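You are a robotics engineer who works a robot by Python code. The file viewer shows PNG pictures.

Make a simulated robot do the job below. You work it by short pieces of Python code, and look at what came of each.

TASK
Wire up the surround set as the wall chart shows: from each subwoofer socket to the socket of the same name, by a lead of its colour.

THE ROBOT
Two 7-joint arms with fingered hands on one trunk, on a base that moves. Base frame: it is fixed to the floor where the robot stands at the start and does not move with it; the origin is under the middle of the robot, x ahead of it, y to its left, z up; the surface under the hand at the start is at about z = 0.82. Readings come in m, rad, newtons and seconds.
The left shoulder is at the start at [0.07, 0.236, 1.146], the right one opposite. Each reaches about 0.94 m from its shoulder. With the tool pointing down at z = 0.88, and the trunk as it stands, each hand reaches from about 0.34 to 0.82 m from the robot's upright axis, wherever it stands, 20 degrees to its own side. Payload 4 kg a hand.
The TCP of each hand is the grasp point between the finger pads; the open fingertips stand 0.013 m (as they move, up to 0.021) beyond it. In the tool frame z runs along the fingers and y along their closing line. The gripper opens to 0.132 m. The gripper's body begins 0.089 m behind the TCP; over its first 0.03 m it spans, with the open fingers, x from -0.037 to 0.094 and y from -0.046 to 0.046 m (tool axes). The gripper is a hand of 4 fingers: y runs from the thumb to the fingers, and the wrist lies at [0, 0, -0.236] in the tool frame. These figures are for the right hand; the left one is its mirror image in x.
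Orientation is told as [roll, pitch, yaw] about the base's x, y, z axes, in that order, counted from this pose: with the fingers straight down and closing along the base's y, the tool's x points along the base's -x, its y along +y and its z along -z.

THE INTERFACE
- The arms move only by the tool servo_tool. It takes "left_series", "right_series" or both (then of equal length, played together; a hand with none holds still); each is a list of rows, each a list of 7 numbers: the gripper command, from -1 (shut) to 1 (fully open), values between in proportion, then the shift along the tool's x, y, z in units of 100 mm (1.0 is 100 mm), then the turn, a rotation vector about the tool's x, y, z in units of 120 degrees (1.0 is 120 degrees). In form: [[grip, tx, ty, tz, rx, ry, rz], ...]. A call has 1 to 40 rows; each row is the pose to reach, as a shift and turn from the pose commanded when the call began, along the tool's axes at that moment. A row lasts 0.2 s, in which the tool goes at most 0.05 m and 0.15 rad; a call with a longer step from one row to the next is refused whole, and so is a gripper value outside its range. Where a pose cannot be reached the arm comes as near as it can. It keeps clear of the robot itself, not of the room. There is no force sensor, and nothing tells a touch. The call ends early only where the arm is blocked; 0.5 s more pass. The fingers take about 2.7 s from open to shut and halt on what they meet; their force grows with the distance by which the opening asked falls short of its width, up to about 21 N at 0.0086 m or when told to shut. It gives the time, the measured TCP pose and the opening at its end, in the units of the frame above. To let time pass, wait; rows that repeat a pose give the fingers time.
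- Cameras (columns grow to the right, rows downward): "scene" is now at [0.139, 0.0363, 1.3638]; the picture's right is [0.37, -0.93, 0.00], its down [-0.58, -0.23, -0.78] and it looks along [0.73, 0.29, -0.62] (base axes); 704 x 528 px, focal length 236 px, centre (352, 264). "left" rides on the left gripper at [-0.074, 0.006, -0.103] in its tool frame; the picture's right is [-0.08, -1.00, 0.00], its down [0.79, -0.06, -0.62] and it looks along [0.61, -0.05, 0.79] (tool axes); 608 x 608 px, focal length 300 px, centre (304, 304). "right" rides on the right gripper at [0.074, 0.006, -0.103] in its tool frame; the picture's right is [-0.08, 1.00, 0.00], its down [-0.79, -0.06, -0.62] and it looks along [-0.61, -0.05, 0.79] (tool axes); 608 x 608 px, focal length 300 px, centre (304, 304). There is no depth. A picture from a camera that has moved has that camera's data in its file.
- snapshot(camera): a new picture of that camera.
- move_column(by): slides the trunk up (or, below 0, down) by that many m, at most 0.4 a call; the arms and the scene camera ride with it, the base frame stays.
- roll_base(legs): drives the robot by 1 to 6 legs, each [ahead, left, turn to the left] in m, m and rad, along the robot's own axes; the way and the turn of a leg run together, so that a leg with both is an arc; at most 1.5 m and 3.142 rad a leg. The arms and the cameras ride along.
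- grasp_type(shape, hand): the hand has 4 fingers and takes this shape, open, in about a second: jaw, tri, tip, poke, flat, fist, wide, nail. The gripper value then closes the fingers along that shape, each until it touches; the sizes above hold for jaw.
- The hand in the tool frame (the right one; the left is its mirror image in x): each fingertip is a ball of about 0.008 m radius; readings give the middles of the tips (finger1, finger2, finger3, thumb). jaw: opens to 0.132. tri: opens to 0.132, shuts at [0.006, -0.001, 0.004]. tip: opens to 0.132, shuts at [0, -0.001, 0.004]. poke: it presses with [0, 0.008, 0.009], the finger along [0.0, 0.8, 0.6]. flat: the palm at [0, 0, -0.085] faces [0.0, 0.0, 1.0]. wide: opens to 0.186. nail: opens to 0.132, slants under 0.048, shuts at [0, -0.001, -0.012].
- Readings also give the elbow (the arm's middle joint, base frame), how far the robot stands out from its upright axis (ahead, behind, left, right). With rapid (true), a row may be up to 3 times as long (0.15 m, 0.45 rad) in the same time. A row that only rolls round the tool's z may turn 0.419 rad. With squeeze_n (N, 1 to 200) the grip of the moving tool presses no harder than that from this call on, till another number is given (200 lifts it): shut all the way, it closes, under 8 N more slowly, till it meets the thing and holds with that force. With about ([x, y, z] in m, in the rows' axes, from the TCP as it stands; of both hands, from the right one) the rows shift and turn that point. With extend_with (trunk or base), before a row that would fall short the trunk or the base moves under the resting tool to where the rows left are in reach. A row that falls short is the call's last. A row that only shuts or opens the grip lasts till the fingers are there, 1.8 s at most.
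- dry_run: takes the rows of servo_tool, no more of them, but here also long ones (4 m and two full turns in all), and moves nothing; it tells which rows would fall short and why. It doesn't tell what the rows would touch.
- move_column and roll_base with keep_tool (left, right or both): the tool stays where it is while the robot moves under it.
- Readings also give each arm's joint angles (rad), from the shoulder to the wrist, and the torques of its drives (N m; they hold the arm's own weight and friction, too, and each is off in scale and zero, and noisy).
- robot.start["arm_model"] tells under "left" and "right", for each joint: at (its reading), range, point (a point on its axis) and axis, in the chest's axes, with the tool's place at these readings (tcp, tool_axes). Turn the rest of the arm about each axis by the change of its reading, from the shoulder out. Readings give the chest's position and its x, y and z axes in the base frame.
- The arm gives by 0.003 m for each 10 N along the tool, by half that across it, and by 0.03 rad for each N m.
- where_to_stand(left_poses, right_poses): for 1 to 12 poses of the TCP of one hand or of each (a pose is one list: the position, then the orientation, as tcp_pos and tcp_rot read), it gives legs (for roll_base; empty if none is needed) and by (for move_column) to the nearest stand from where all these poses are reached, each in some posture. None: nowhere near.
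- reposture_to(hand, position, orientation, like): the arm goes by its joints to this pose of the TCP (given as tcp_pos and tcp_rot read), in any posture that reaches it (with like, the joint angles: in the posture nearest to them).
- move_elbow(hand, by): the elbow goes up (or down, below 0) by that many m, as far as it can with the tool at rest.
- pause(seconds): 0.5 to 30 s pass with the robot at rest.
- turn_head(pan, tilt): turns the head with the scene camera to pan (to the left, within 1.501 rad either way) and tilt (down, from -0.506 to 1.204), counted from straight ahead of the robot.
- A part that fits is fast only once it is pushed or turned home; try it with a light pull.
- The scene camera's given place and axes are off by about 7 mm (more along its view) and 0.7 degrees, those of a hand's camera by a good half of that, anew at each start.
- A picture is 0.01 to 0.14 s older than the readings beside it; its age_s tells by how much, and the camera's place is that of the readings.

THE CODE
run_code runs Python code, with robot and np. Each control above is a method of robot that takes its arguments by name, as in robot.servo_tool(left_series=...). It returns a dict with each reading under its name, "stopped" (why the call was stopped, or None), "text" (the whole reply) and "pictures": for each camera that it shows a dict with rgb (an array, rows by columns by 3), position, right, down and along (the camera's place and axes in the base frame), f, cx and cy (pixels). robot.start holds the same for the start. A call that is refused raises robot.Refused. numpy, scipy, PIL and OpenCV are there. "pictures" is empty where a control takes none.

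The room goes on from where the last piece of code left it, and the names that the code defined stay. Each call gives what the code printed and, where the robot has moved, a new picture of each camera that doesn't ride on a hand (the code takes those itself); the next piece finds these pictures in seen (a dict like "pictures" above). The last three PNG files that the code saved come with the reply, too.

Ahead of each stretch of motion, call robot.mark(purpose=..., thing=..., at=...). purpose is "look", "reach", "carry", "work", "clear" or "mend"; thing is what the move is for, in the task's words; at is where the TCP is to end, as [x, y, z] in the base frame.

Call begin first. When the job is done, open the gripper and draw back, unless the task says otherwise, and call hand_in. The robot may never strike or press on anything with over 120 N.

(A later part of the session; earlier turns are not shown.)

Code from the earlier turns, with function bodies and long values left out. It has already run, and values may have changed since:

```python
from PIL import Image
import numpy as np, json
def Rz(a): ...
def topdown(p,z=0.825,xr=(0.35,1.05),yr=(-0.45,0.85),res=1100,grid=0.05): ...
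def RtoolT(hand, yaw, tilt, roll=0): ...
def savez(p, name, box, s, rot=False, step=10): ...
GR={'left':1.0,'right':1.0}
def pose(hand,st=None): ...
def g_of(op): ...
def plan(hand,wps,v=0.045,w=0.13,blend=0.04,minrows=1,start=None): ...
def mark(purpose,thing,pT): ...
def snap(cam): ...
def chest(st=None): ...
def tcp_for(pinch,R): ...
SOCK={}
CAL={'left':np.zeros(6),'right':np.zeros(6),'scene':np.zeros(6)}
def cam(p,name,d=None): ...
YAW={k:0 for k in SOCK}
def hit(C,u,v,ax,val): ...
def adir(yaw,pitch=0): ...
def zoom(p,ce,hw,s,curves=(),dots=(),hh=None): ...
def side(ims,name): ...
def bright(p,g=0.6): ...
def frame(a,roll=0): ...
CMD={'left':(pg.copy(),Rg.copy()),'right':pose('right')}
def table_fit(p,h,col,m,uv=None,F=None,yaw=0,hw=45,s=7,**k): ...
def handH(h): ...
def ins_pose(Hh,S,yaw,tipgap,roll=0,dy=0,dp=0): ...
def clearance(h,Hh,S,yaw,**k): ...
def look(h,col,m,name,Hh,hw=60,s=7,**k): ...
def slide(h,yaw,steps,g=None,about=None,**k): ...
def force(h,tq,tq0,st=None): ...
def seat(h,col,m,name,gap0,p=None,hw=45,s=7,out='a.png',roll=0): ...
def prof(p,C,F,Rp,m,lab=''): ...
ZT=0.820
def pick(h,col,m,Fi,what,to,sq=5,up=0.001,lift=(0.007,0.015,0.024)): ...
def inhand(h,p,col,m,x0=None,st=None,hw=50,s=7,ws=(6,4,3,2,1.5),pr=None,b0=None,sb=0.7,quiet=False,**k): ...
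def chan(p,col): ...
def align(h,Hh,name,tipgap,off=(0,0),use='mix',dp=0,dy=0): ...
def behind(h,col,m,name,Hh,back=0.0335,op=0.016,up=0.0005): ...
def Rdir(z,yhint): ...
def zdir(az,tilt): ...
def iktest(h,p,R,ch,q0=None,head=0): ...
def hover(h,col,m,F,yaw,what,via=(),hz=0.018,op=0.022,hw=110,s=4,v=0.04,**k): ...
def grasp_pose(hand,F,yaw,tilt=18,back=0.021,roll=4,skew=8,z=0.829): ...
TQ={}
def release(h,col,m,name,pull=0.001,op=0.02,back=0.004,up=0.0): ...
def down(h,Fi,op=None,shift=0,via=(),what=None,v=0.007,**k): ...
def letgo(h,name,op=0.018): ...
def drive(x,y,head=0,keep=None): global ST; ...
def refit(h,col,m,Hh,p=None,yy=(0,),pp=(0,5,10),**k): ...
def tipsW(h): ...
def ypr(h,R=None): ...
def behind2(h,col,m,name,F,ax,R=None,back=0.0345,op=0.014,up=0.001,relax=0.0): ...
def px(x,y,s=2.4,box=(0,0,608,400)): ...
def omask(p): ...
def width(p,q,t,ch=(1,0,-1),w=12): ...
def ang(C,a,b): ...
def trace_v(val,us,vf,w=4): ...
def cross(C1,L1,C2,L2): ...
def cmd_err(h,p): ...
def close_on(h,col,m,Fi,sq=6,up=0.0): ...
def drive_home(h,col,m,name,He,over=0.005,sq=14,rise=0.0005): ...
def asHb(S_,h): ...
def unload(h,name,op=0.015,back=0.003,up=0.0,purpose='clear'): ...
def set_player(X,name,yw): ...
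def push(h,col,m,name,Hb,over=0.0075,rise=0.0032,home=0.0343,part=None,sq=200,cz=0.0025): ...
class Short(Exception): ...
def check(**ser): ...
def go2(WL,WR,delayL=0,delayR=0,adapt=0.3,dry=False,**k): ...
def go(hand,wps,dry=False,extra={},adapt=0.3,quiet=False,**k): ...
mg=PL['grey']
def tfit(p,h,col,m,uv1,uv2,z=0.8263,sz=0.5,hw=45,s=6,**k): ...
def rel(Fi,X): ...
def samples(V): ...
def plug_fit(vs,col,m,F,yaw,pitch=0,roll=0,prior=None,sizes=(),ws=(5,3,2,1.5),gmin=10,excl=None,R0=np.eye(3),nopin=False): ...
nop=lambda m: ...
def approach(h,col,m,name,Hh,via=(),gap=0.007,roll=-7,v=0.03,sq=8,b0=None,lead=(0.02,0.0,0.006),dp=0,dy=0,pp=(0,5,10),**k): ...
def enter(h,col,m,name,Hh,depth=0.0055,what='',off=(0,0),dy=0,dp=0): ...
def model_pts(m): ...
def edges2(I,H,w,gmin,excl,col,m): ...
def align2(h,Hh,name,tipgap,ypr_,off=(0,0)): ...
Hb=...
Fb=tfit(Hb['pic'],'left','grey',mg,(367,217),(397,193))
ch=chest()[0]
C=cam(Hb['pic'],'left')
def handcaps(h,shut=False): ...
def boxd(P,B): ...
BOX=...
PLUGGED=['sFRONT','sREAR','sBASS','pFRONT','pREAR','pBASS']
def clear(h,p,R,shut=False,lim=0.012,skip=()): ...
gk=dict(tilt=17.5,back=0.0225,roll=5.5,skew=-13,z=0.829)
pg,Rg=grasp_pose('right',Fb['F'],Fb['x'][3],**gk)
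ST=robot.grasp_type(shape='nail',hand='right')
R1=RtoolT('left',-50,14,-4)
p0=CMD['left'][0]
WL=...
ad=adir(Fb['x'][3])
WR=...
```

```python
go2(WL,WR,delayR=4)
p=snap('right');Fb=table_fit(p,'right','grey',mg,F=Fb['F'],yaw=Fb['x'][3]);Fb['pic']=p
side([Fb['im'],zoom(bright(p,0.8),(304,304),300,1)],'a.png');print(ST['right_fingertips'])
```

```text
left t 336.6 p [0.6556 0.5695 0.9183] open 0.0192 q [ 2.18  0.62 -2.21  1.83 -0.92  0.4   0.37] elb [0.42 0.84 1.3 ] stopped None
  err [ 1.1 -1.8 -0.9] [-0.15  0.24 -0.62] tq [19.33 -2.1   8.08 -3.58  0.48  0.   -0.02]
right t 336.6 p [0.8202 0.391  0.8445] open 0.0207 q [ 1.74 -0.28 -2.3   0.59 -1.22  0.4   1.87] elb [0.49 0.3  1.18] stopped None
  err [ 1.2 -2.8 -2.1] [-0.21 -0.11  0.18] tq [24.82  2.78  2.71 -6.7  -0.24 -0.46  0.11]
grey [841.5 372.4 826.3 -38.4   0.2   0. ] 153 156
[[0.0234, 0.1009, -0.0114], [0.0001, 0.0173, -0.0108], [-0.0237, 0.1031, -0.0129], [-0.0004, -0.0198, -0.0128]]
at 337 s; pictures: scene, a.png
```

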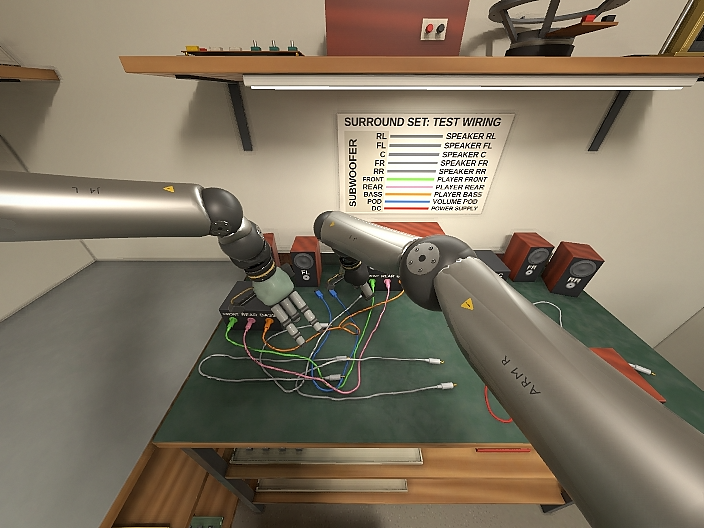

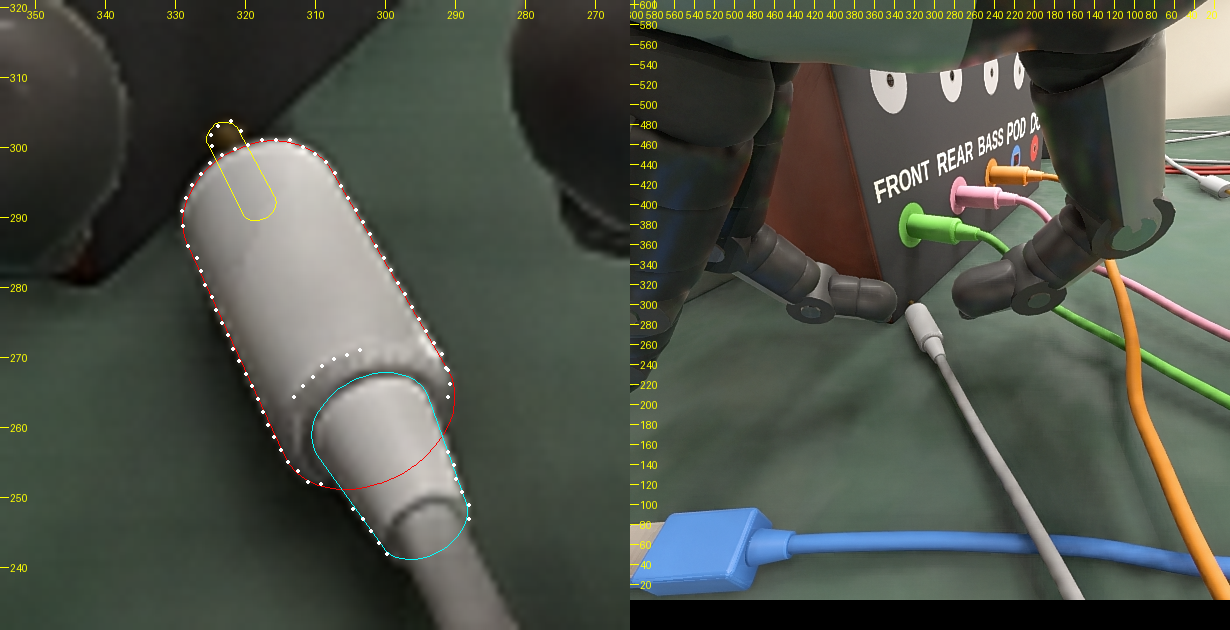

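```python
gk['skew']=-14;P_blue=p
down('right',Fb,**gk)
H0=close_on('right','grey',mg,Fb,sq=5,up=0.0007);print(tipsW('right'))
```

```text
err [ 0.5 -1.7  1.8] [-0.39 -0.24 -0.51] tq [22.1   0.93  2.18 -6.38  0.28  0.01  0.1 ]
  tips z [0.834  0.8326 0.8491 0.831 ]
t 339.9 err [ 0.3 -1.2 -0.4] [-0.09 -0.36 -0.31] open 0.0069 [ 0.0002  0.01   -0.0108  0.0004 -0.0148 -0.0132] tq [24.12  2.84  1.98 -6.71 -0.25 -0.52  0.07]
inhand [ 20.9   0.2   0.4   5.7 -17.9  -0. ] b 23.2 tips off [-0.5  4.5] 96 100 sd [0.35 0.04 0.33 0.11 0.25]
[[0.889  0.4614 0.8262]
 [0.8335 0.3935 0.8305]
 [0.9116 0.4228 0.8374]
 [0.8131 0.3792 0.8302]]
at 340 s; pictures: scene, a.png
```

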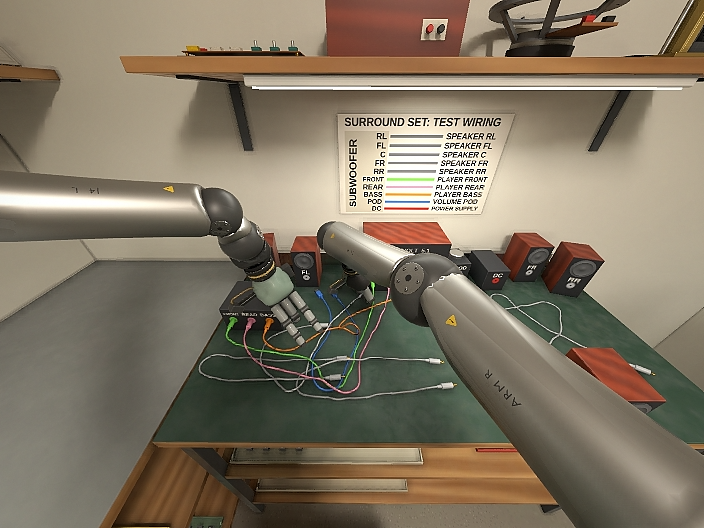

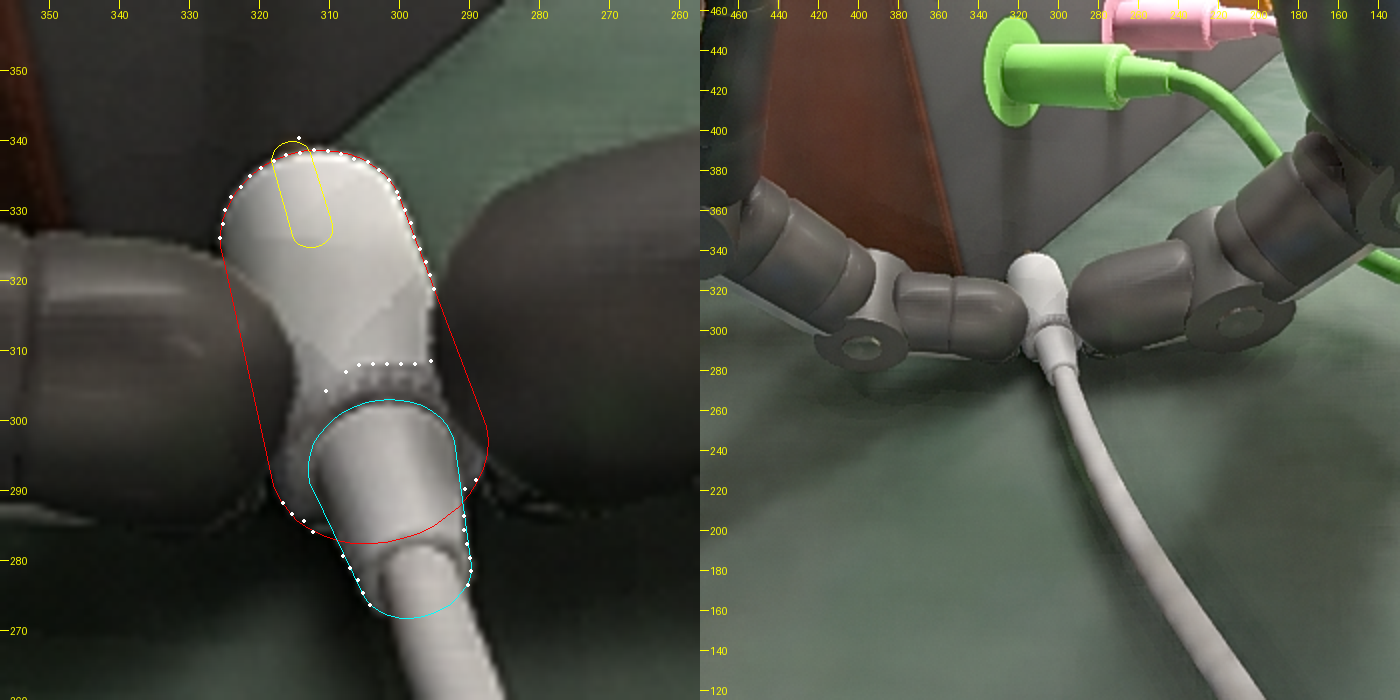

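```python
def pathcheck(h,W,shut=False,lim=0.006,skip=()):
    for i,w in enumerate(W):
        c=[s_ for s_ in clear(h,w[0],w[1],shut,lim,skip) if 'table' not in s_]
        if c: print('  row',i,w[0].round(3),c)
p0,R0=CMD['right'];mark('carry','grey plug to subwoofer RL',(0.82,0.353,0.917))
R1=RtoolT('right',-35,16,3)
wp=[(p0+[-0.007,0.006,0.010],None),(tcp_for((0.792,0.405,0.885),R1),R1),(tcp_for((0.788,0.372,0.928),R1),RtoolT('right',-12,15,2))]
pathcheck('right',plan('right',wp,start=CMD['right'],v=0.016,blend=0.02,w=0.11),True)
go('right',wp,v=0.016,blend=0.02,w=0.11,extra=dict(squeeze_n=8))
H1=refit('right','grey',mg,H0,yy=(0,-6),pp=(0,6,12))
```

```text
right t 343.0 p [0.7919 0.3723 0.9179] open 0.0056 q [ 2.    0.04 -2.19  1.15 -1.08  0.38  1.37] elb [0.48 0.2  1.28] stopped None
  err [-0.3  0.1  0.5] [-0.02 -0.07 -0.43] tq [23.33  3.27  5.88 -6.51 -0.06 -0.46  0.07]
inhand [22.1 -2.   4.5 -0.4  1.2 -0. ] b 21.9 tips off [-0.9  7.3] 126 140 sd [0.27 0.03 0.25 0.08 0.33]
at 343 s; pictures: scene, a.png
```

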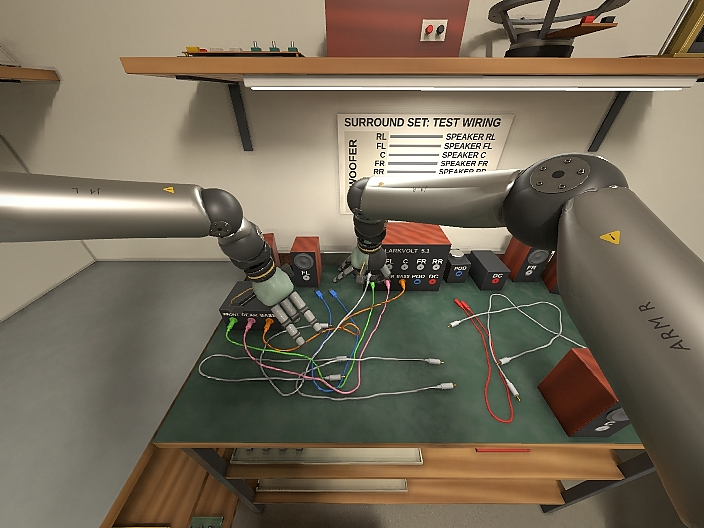

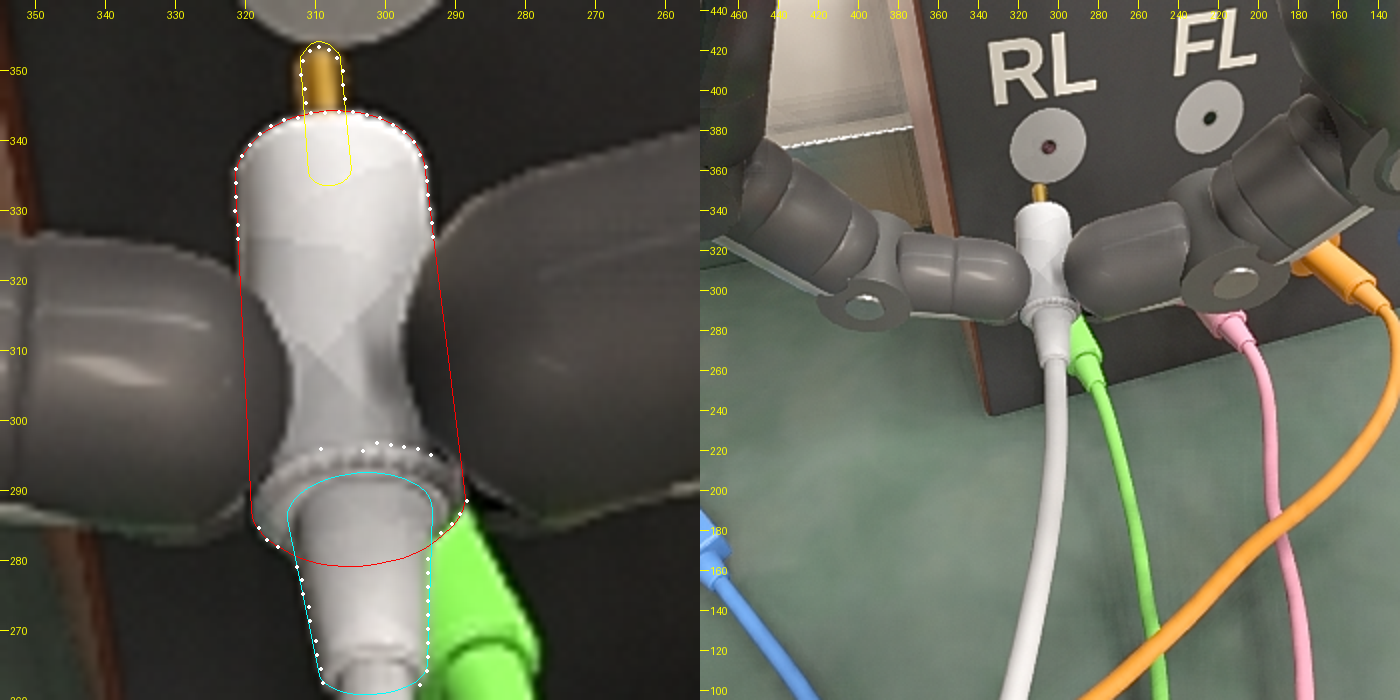

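```python
def pose_for(h,Hh,name,tipgap,tilt,roll=0,dy=0):
    R=RtoolT(h,0,tilt,roll);b=R@Hh['Rt'][:,0];R=Rz(np.radians(YAW[name]+dy)-np.arctan2(b[1],b[0]))@R
    return SOCK[name]-adir(YAW[name])*tipgap-R@(Hh['Ft']+Hh['Rt'][:,0]*Hh['m']['Lp']),R
p1,R1=pose_for('right',H1,'sRL',0.005,7);print(ypr('right',R1),clear('right',p1+[0.008,0,0.004],R1,True))
go('right',[(p1+[-0.010,0.002,0],R1),(p1,R1)],v=0.008,w=0.07,blend=0.005,adapt=0)
Hs=look('right','grey',mg,'sRL',refit('right','grey',mg,H1,pp=(0,5)),ws=(3,2,1.5))
```

```text
[0.4 7.  0. ] ['front-sub 7', 'palm0-sub 11', 'palm1-sub 11']
right t 345.3 p [0.8144 0.3544 0.916 ] open 0.0036 q [ 1.92 -0.11 -2.35  0.74 -1.15  0.73  0.91] elb [0.49 0.25 1.24] stopped None
  err [ 0.7 -0.7 -0.3] [-0.    0.01 -0.27] tq [25.77  3.92  3.42 -7.28  0.   -0.3   0.1 ]
inhand [22.2 -1.9  3.8 -0.2  1.9 -0.1] b 21.9 tips off [-1.   7.4] 133 145 sd [0.26 0.03 0.25 0.08 0.3 ]
inhand [22.2 -1.9  3.8 -0.2  2.  -0.1] b 22.0 tips off [-1.   7.5] 133 145 sd [0.27 0.03 0.25 0.08 0.31]
ring [0.8502 0.3522 0.9262] share 0.86 | tip->hole by size [ 4.  -0.2  1.4] by plane [ 4.7 -0.2  0.9] plug yaw/pitch [-0.1  8.8]
at 345 s; pictures: scene, a.png
```

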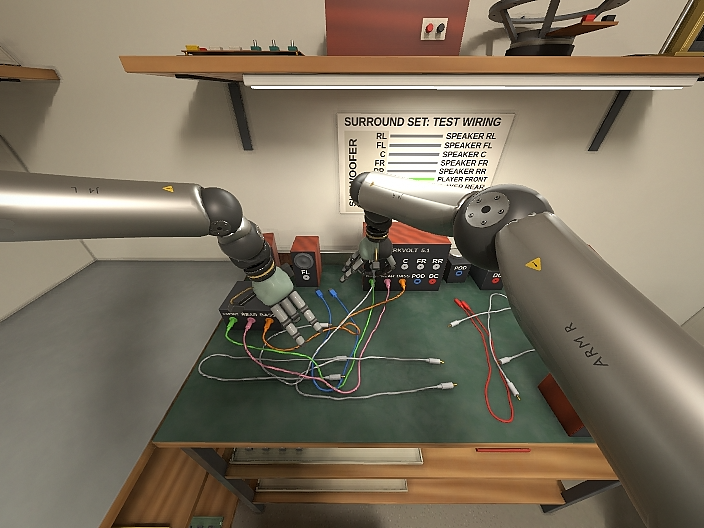

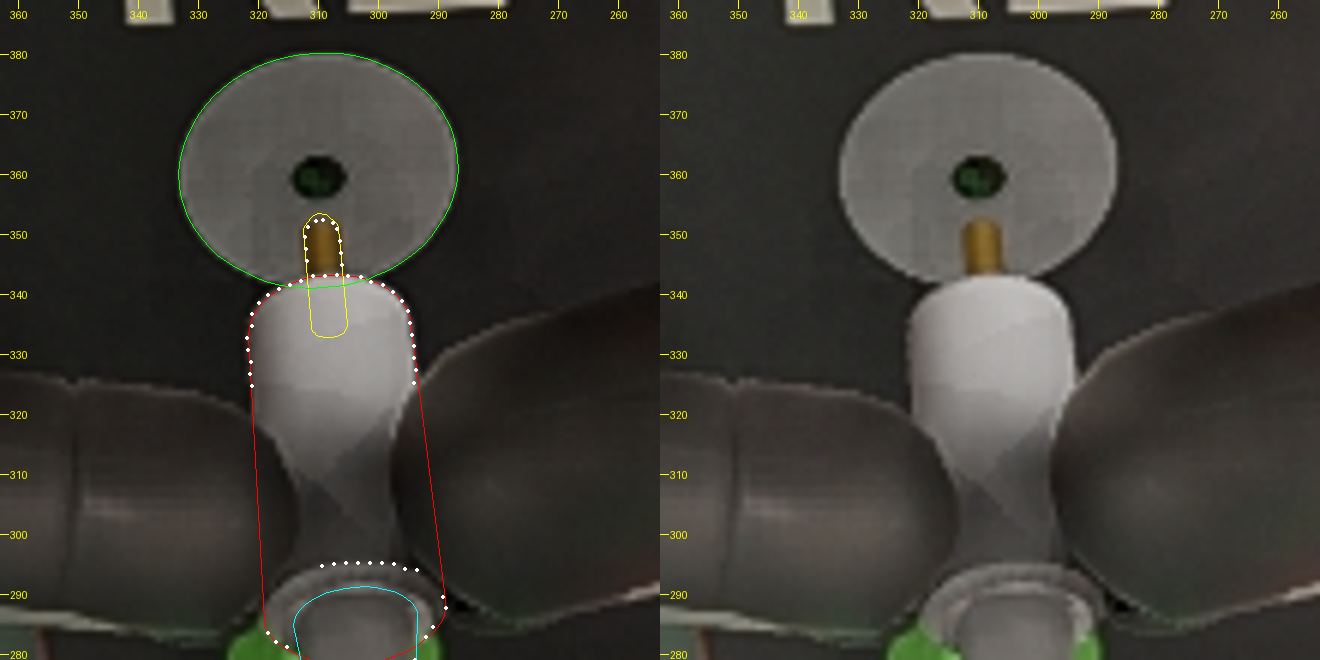

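```python
TQ['right']=np.array(ST['right_joint torques']);mark('work','grey plug into subwoofer RL',CMD['right'][0]+[0.016,0,0.005])
slide('right',0,[(2.5,-0.2,1.0),(5.0,-0.2,1.0),(6.6,-0.2,1.5),(7.2,-0.2,3.3),(7.9,-0.2,5.0),(9.5,-0.2,5.6)]);print(force('right',ST['right_joint torques'],TQ['right']))
He=look('right','grey',nop(mg),'sRL',refit('right','grey',nop(mg),Hs,pp=(0,-4,-8)),ws=(3,2,1.5))
```

```text
t 346.8 err [ 0.1 -0.9  0.9] [-0.    0.01 -0.27] open 0.0036 [-0.0004  0.0086 -0.0096 -0.0007 -0.0141 -0.0115] tq [25.22  3.31  1.86 -8.49  0.08 -0.38  0.01]
[ 0.7 -0.4  0.3]
inhand [19.  -1.8 -0.1 -0.7 -5.7 -0.1] b 20.1 tips off [-1.2  8.7] 117 123 sd [0.25 0.07 0.25 0.14 0.25]
inhand [19.1 -1.8  0.1 -0.7 -5.2 -0.1] b 20.0 tips off [-1.2  8.8] 117 124 sd [0.24 0.07 0.24 0.13 0.25]
ring [0.8496 0.3522 0.9264] share 0.69 | tip->hole by size [-2.6 -0.1  0.3] by plane [-1.3 -0.1 -0.7] plug yaw/pitch [-0.7  1.7]
at 347 s; pictures: scene, a.png
```

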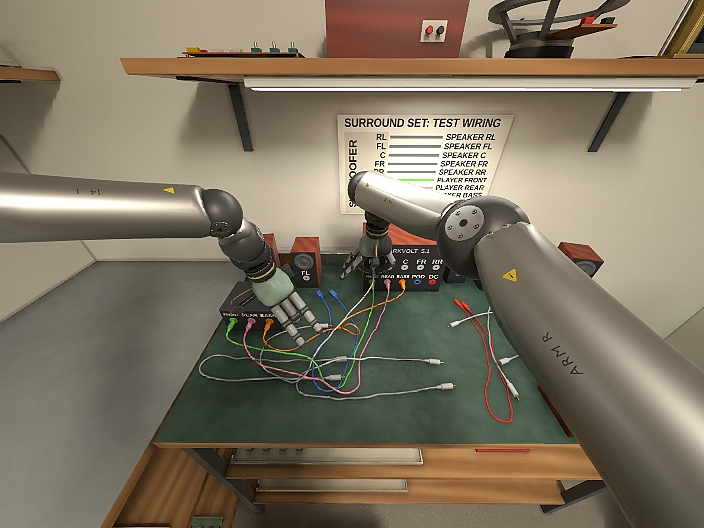

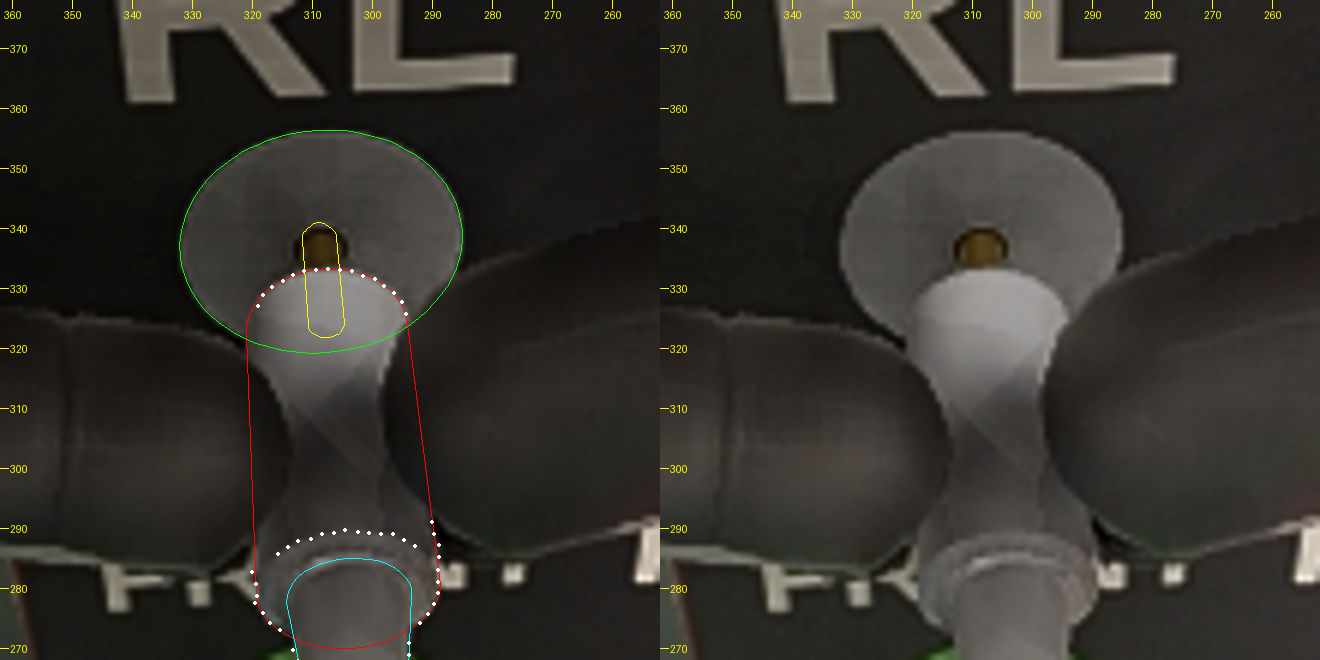

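```python
slide('right',0,[(1.5,-0.2,0.3),(3.2,-0.3,0.5),(4.8,-0.3,0.5)]);print(force('right',ST['right_joint torques'],TQ['right']))
He2=look('right','grey',nop(mg),'sRL',refit('right','grey',nop(mg),He,pp=(0,-4,4)),ws=(3,2,1.5))
```

```text
t 348.2 err [ 0.5 -0.5 -0.8] [ 0.06  0.07 -0.21] open 0.0 [-0.0004  0.005  -0.0105 -0.0004 -0.0102 -0.0125] tq [25.77  3.77  1.96 -7.87 -0.17 -0.22  0.05]
[-0.8 -0.7  1. ]
inhand [19.3 -0.3  0.3  0.5 -4.8 -0.1] b 20.2 tips off [-2.2  9.6] 19 38 sd [0.45 0.32 0.48 0.69 0.68]
inhand [19.2 -0.1  0.5  1.1 -4.9 -0.1] b 20.0 tips off [-2.2  9.4] 16 35 sd [0.48 0.5  0.49 1.17 0.9 ]
ring [0.8495 0.3533 0.9268] share 0.50 | tip->hole by size [-8.  -1.9  0.6] by plane [-6.6 -2.  -0.6] plug yaw/pitch [1.2 2.1]
at 348 s; pictures: scene, a.png
```

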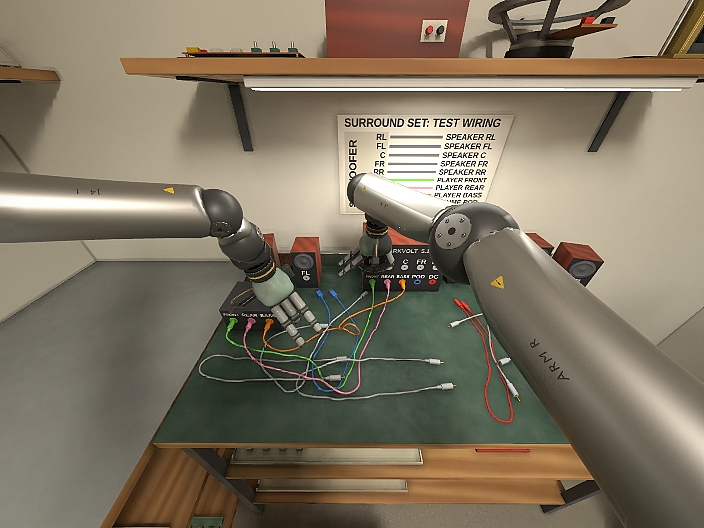

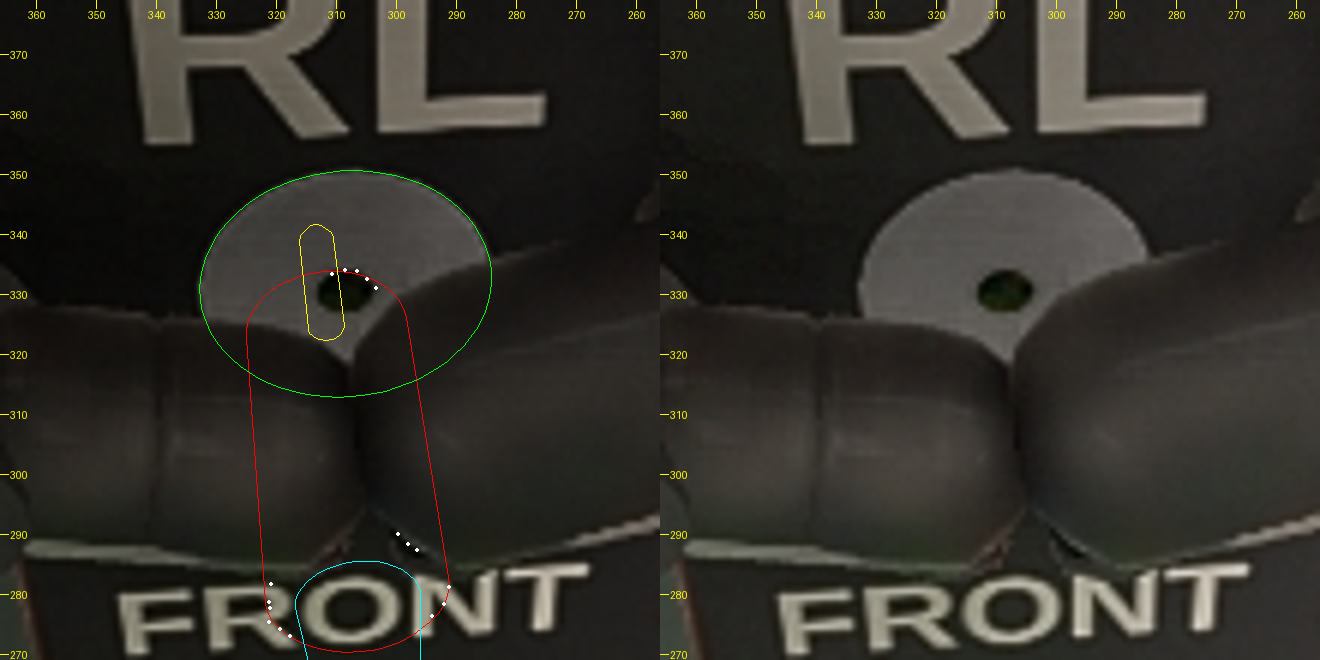

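```python
p=He2['pic'];savez(bright(p,0.8),'a.png',(100,0,500,330),3,True,20)
pl=snap('left');savez(bright(pl,0.8),'b.png',(0,0,608,608),1.7,True,50)
```

```text
at 348 s; pictures: a.png, b.png
```

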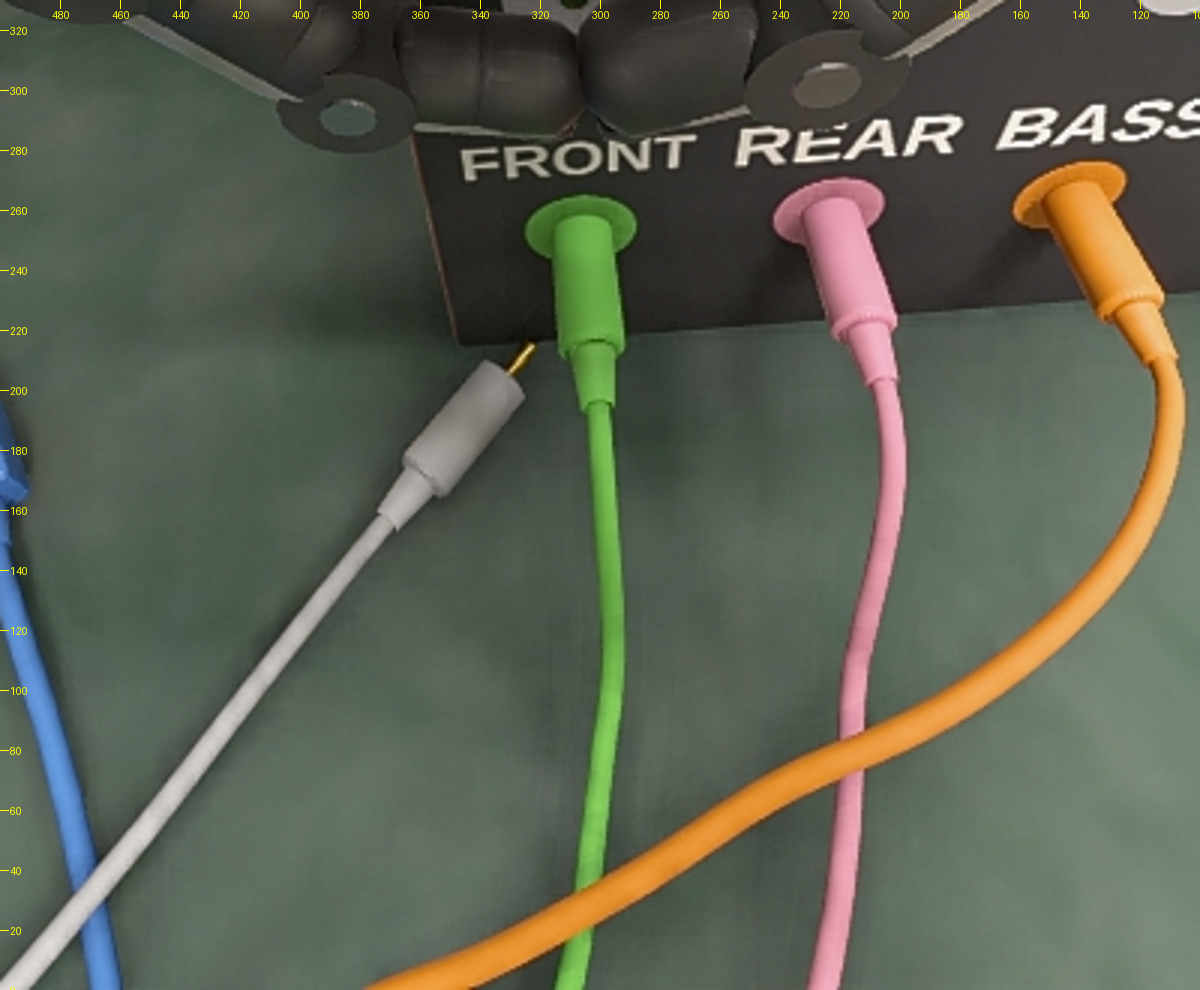

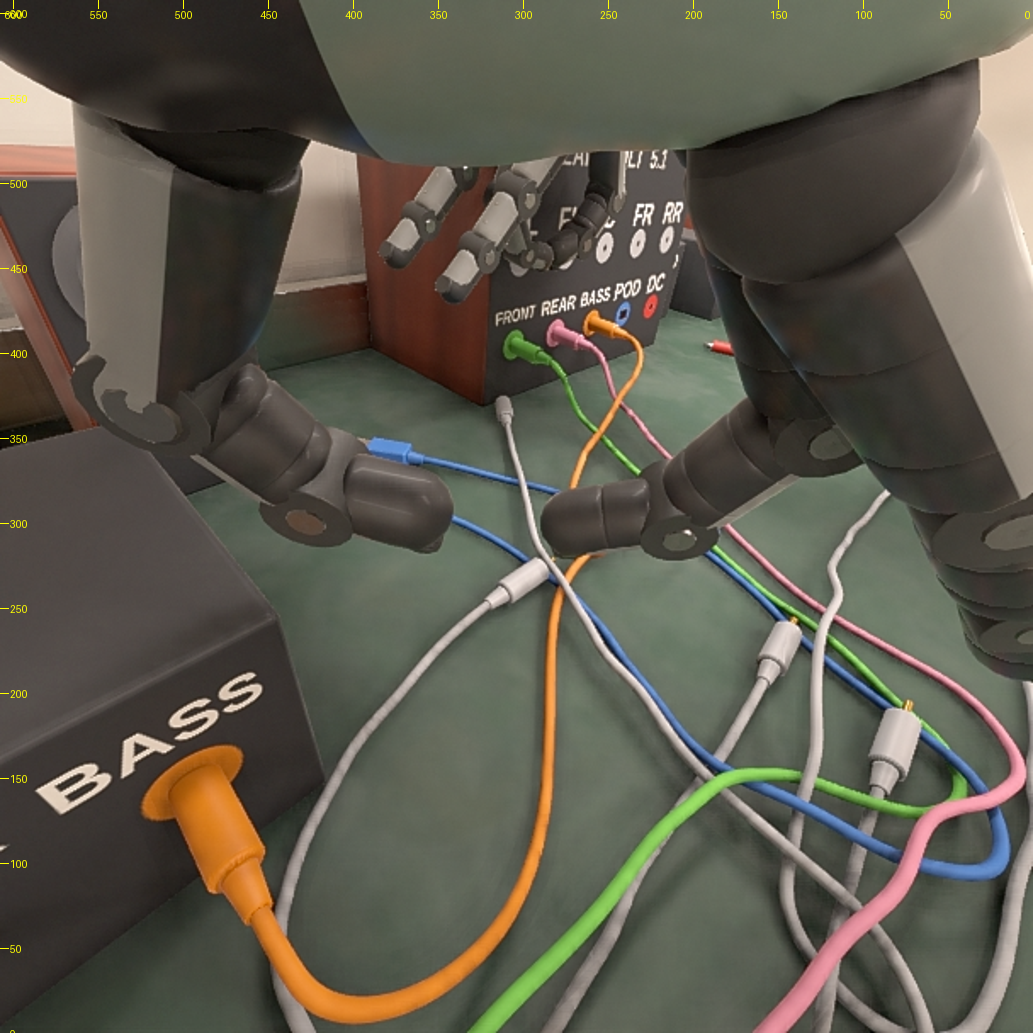

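```python
import inspect
ps=snap('scene');topdown(ps).save('t.png');Image.fromarray(np.asarray(ps['rgb']).astype(np.uint8)).resize((1408,1056),Image.BICUBIC).save('s.png')
Fi=tfit(He2['pic'],'right','grey',mg,(332,204),(359,171));pr_=snap('right');side([Fi['im'],savez(bright(pr_,0.8),'r.png',(0,0,608,608),1.3,True,50)],'a.png')
print(ypr('right'),pose('right')[0],pose('left')[0])
```

```text
grey [839.8 371.9 826.3 -41.    2.   -0. ] 176 186
[0.2 6.9 0.1] [0.8285 0.3541 0.9216] [0.6558 0.5717 0.9182]
at 348 s; pictures: s.png, r.png, a.png
```

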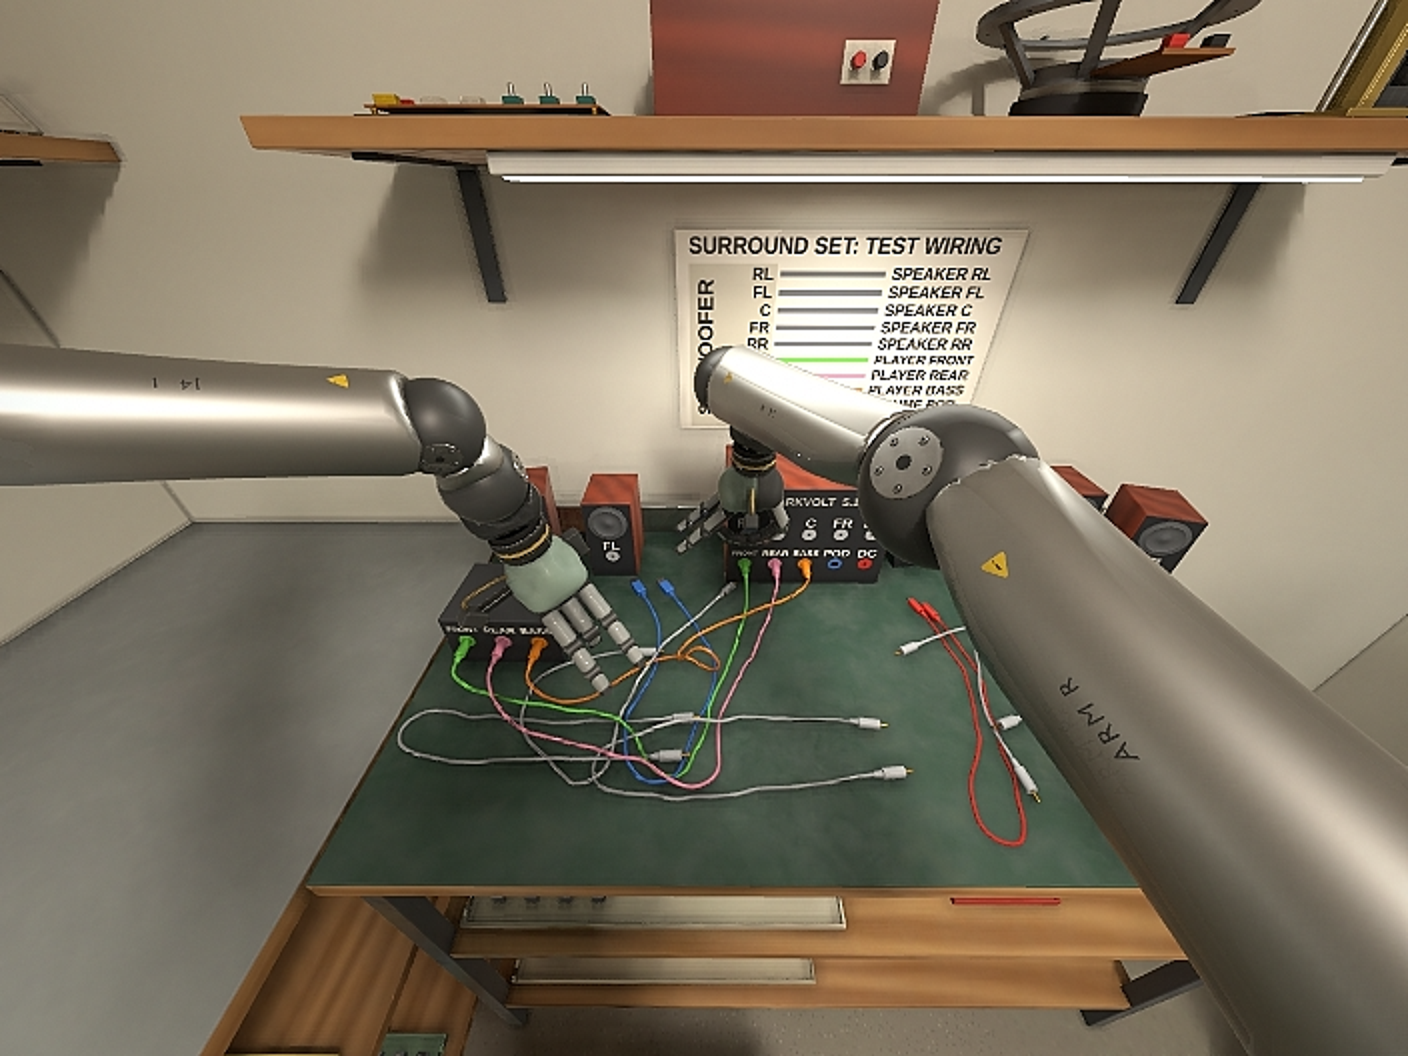

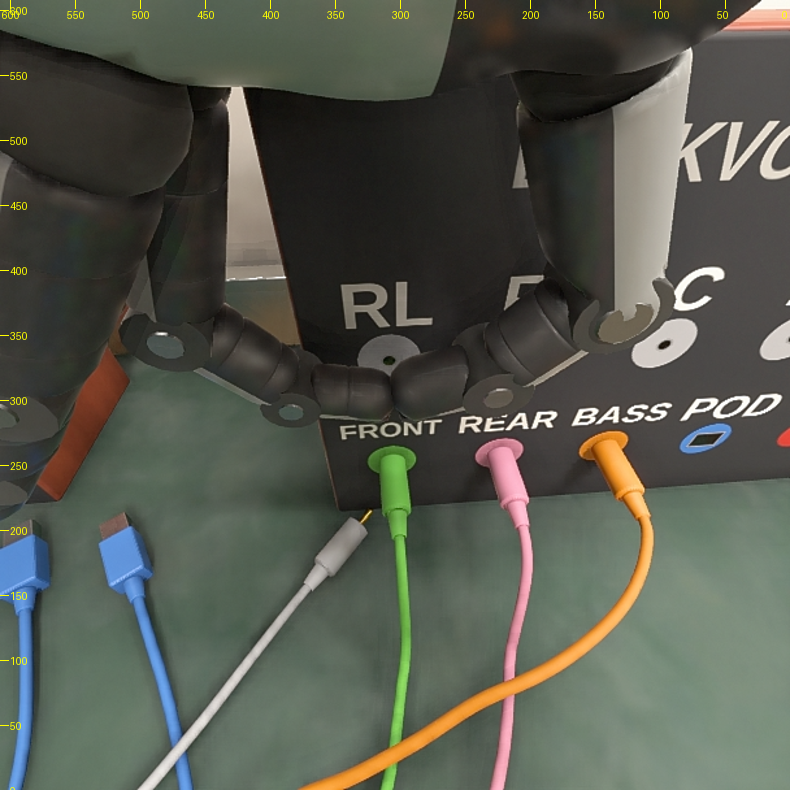

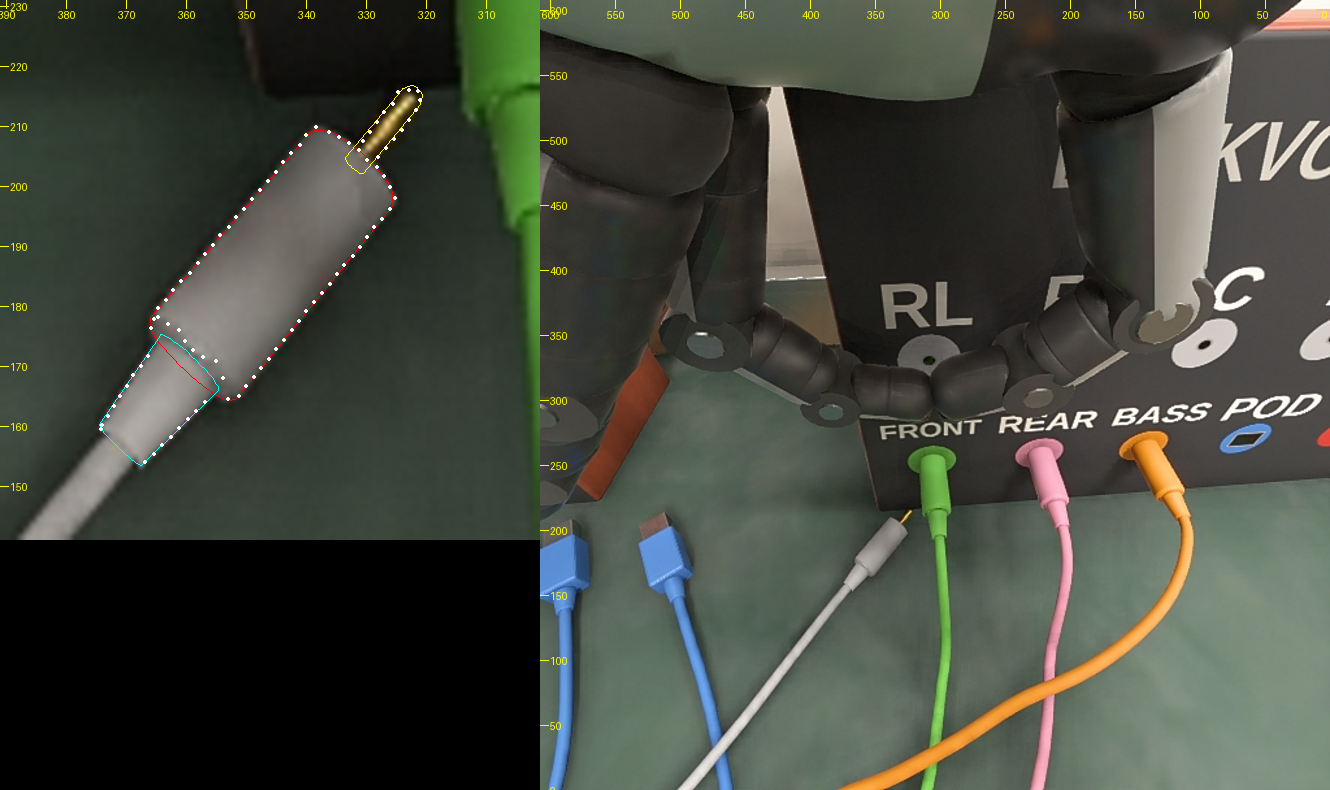

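```python
gk=dict(tilt=15,roll=4,skew=-2,back=0.0348,z=0.828)
F=Fi['F'];yw=Fi['x'][3];pg,Rg=grasp_pose('right',F,yw,**gk);print(pg,clear('right',pg,Rg),clear('right',pg,Rg,True))
p0,R0=CMD['right']
wps=[(p0+[-0.02,0.004,0.0],R0,g_of(0.008)),(pg-adir(yw)*0.018+[0,0,0.06],Rg,g_of(0.018)),(pg+[0,0,0.016],Rg)]
W=plan('right',wps,start=CMD['right'],v=0.035,blend=0.03);pathcheck('right',W);print(len(W))
mark('mend','grey lead plug for subwoofer RL',pg)
go('right',wps,v=0.035,blend=0.03)
p=snap('right');Fi=table_fit(p,'right','grey',mg,F=(F[0],F[1],ZT+0.006),yaw=yw,hw=80,s=5);Fi['pic']=p
side([Fi['im'],savez(bright(p,0.8),'r.png',(0,0,608,608),1.3,True,50)],'a.png')
```

```text
[0.8178 0.3945 0.8174] ['thumb-table 0', 'f2-table 1', 'rear-table 2'] ['thumb-table 1', 'f2-table 1', 'front-table -3', 'rear-table -15']
10
right t 350.7 p [0.8195 0.3946 0.8317] open 0.0171 q [ 1.68 -0.23 -2.14  0.54 -1.26  0.29  1.6 ] elb [0.49 0.29 1.17] stopped None
  err [ 1.7  0.1 -1.7] [-0.08 -0.15  0.04] tq [24.26  1.58  3.   -6.04  0.08 -0.39  0.1 ]
grey [840.8 371.7 826.  -40.1   0.2   0. ] 161 163
at 351 s; pictures: scene, r.png, a.png
```

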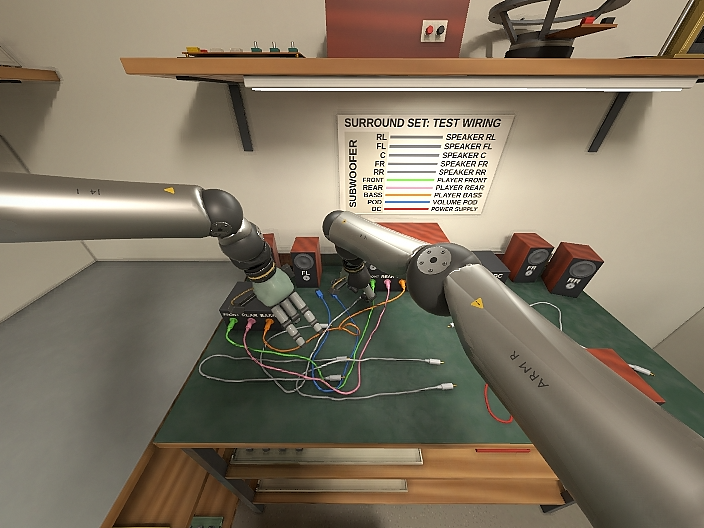

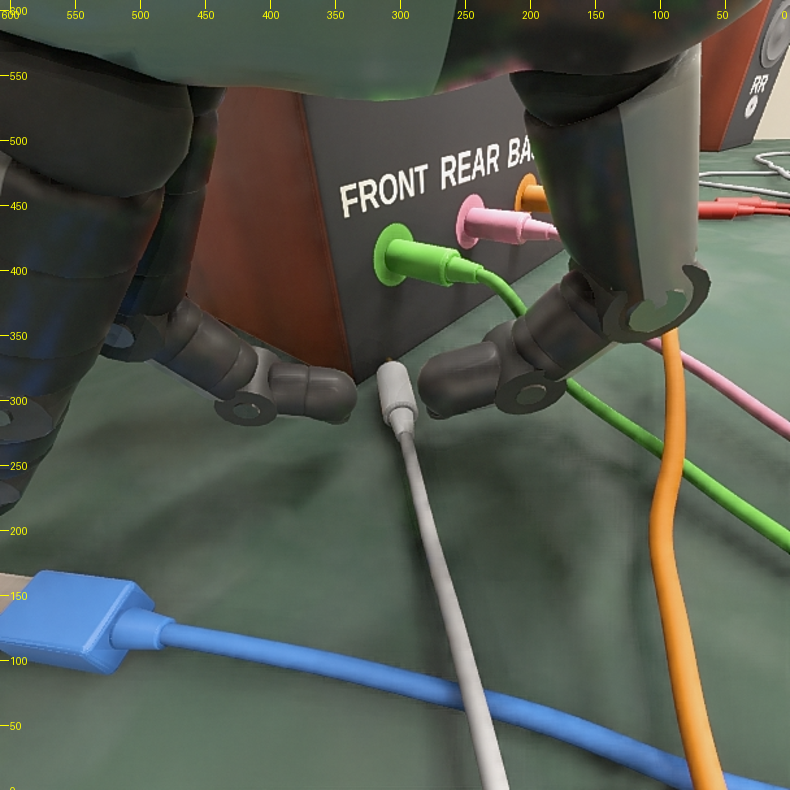

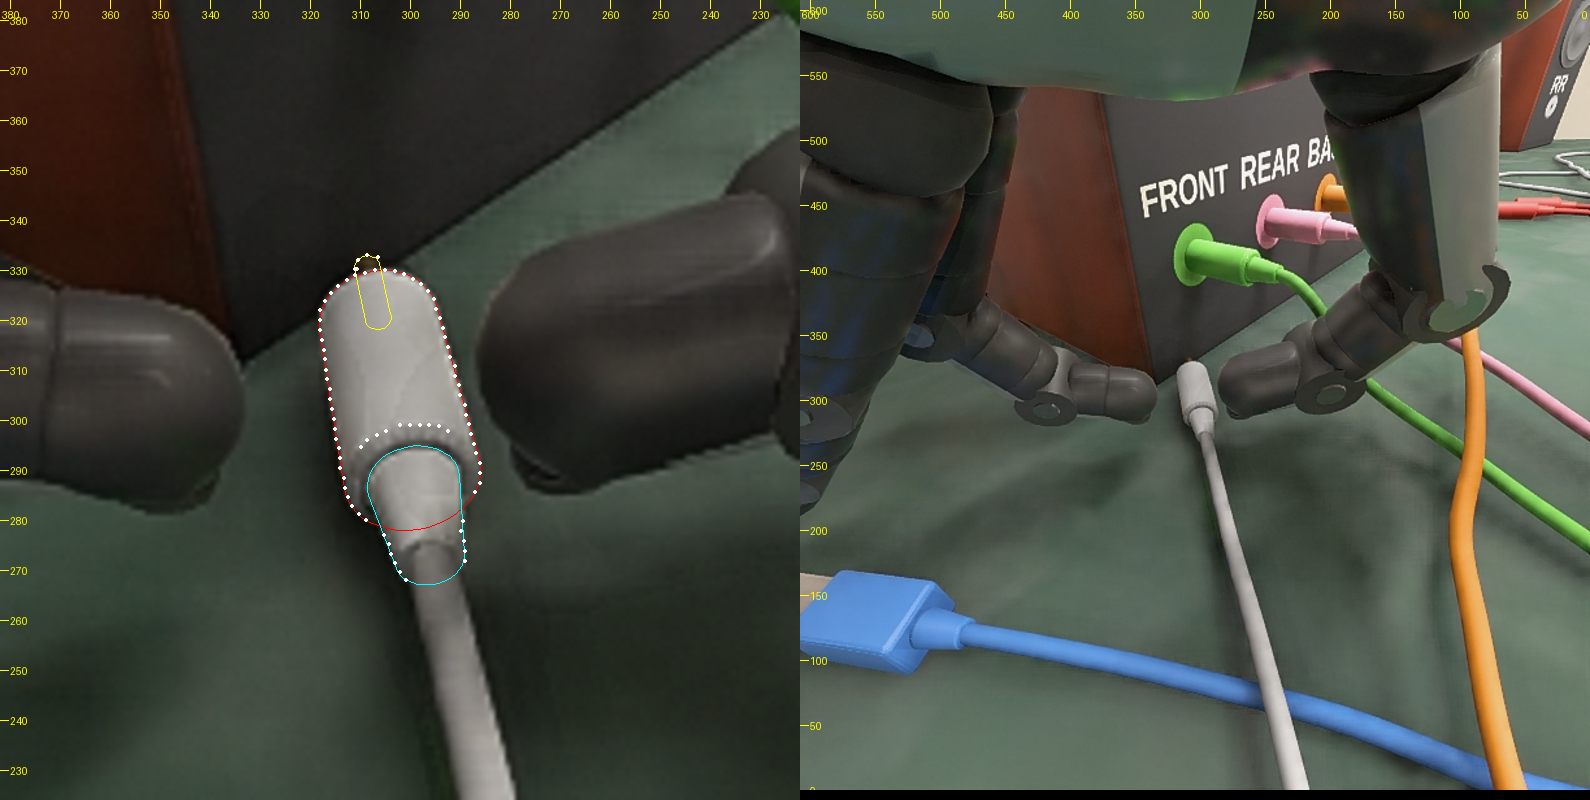

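```python
src=inspect.getsource(inhand).replace('(b-21)/8.0',"(b-m.get('b',21))/8.0");exec(src,globals());inhand_src=src
src=inspect.getsource(refit).replace('(a1-a0)*21',"(a1-a0)*m.get('b',21)");exec(src,globals());refit_src=src
mt=dict(mg,b=34)
down('right',Fi,op=0.016,**gk)
Ht=close_on('right','grey',mt,Fi,sq=7)
print(tipsW('right').round(4))
```

```text
err [ 0.4 -2.5  1. ] [-0.24 -0.15 -0.3 ] tq [23.14  1.3   3.16 -5.18 -0.08 -0.05  0.06]
  tips z [0.831  0.8307 0.8436 0.8304]
t 353.4 err [ 0.5 -2.   0.7] [-0.08 -0.07 -0.17] open 0.002 [ 0.0007  0.0073 -0.0105 -0.0003 -0.0108 -0.0134] tq [23.7   2.19  3.44 -5.18 -0.06 -0.25  0.12]
inhand [ 30.1  -0.9   2.8   0.5 -15.2   0. ] b 31.3 tips off [-0.6  0.9] 432 1195 sd [0.28 0.18 0.3  0.   0.  ]
[[0.8653 0.48   0.8279]
 [0.8194 0.3988 0.8291]
 [0.8959 0.4479 0.8374]
 [0.8073 0.3852 0.8309]]
at 353 s; pictures: scene, a.png
```

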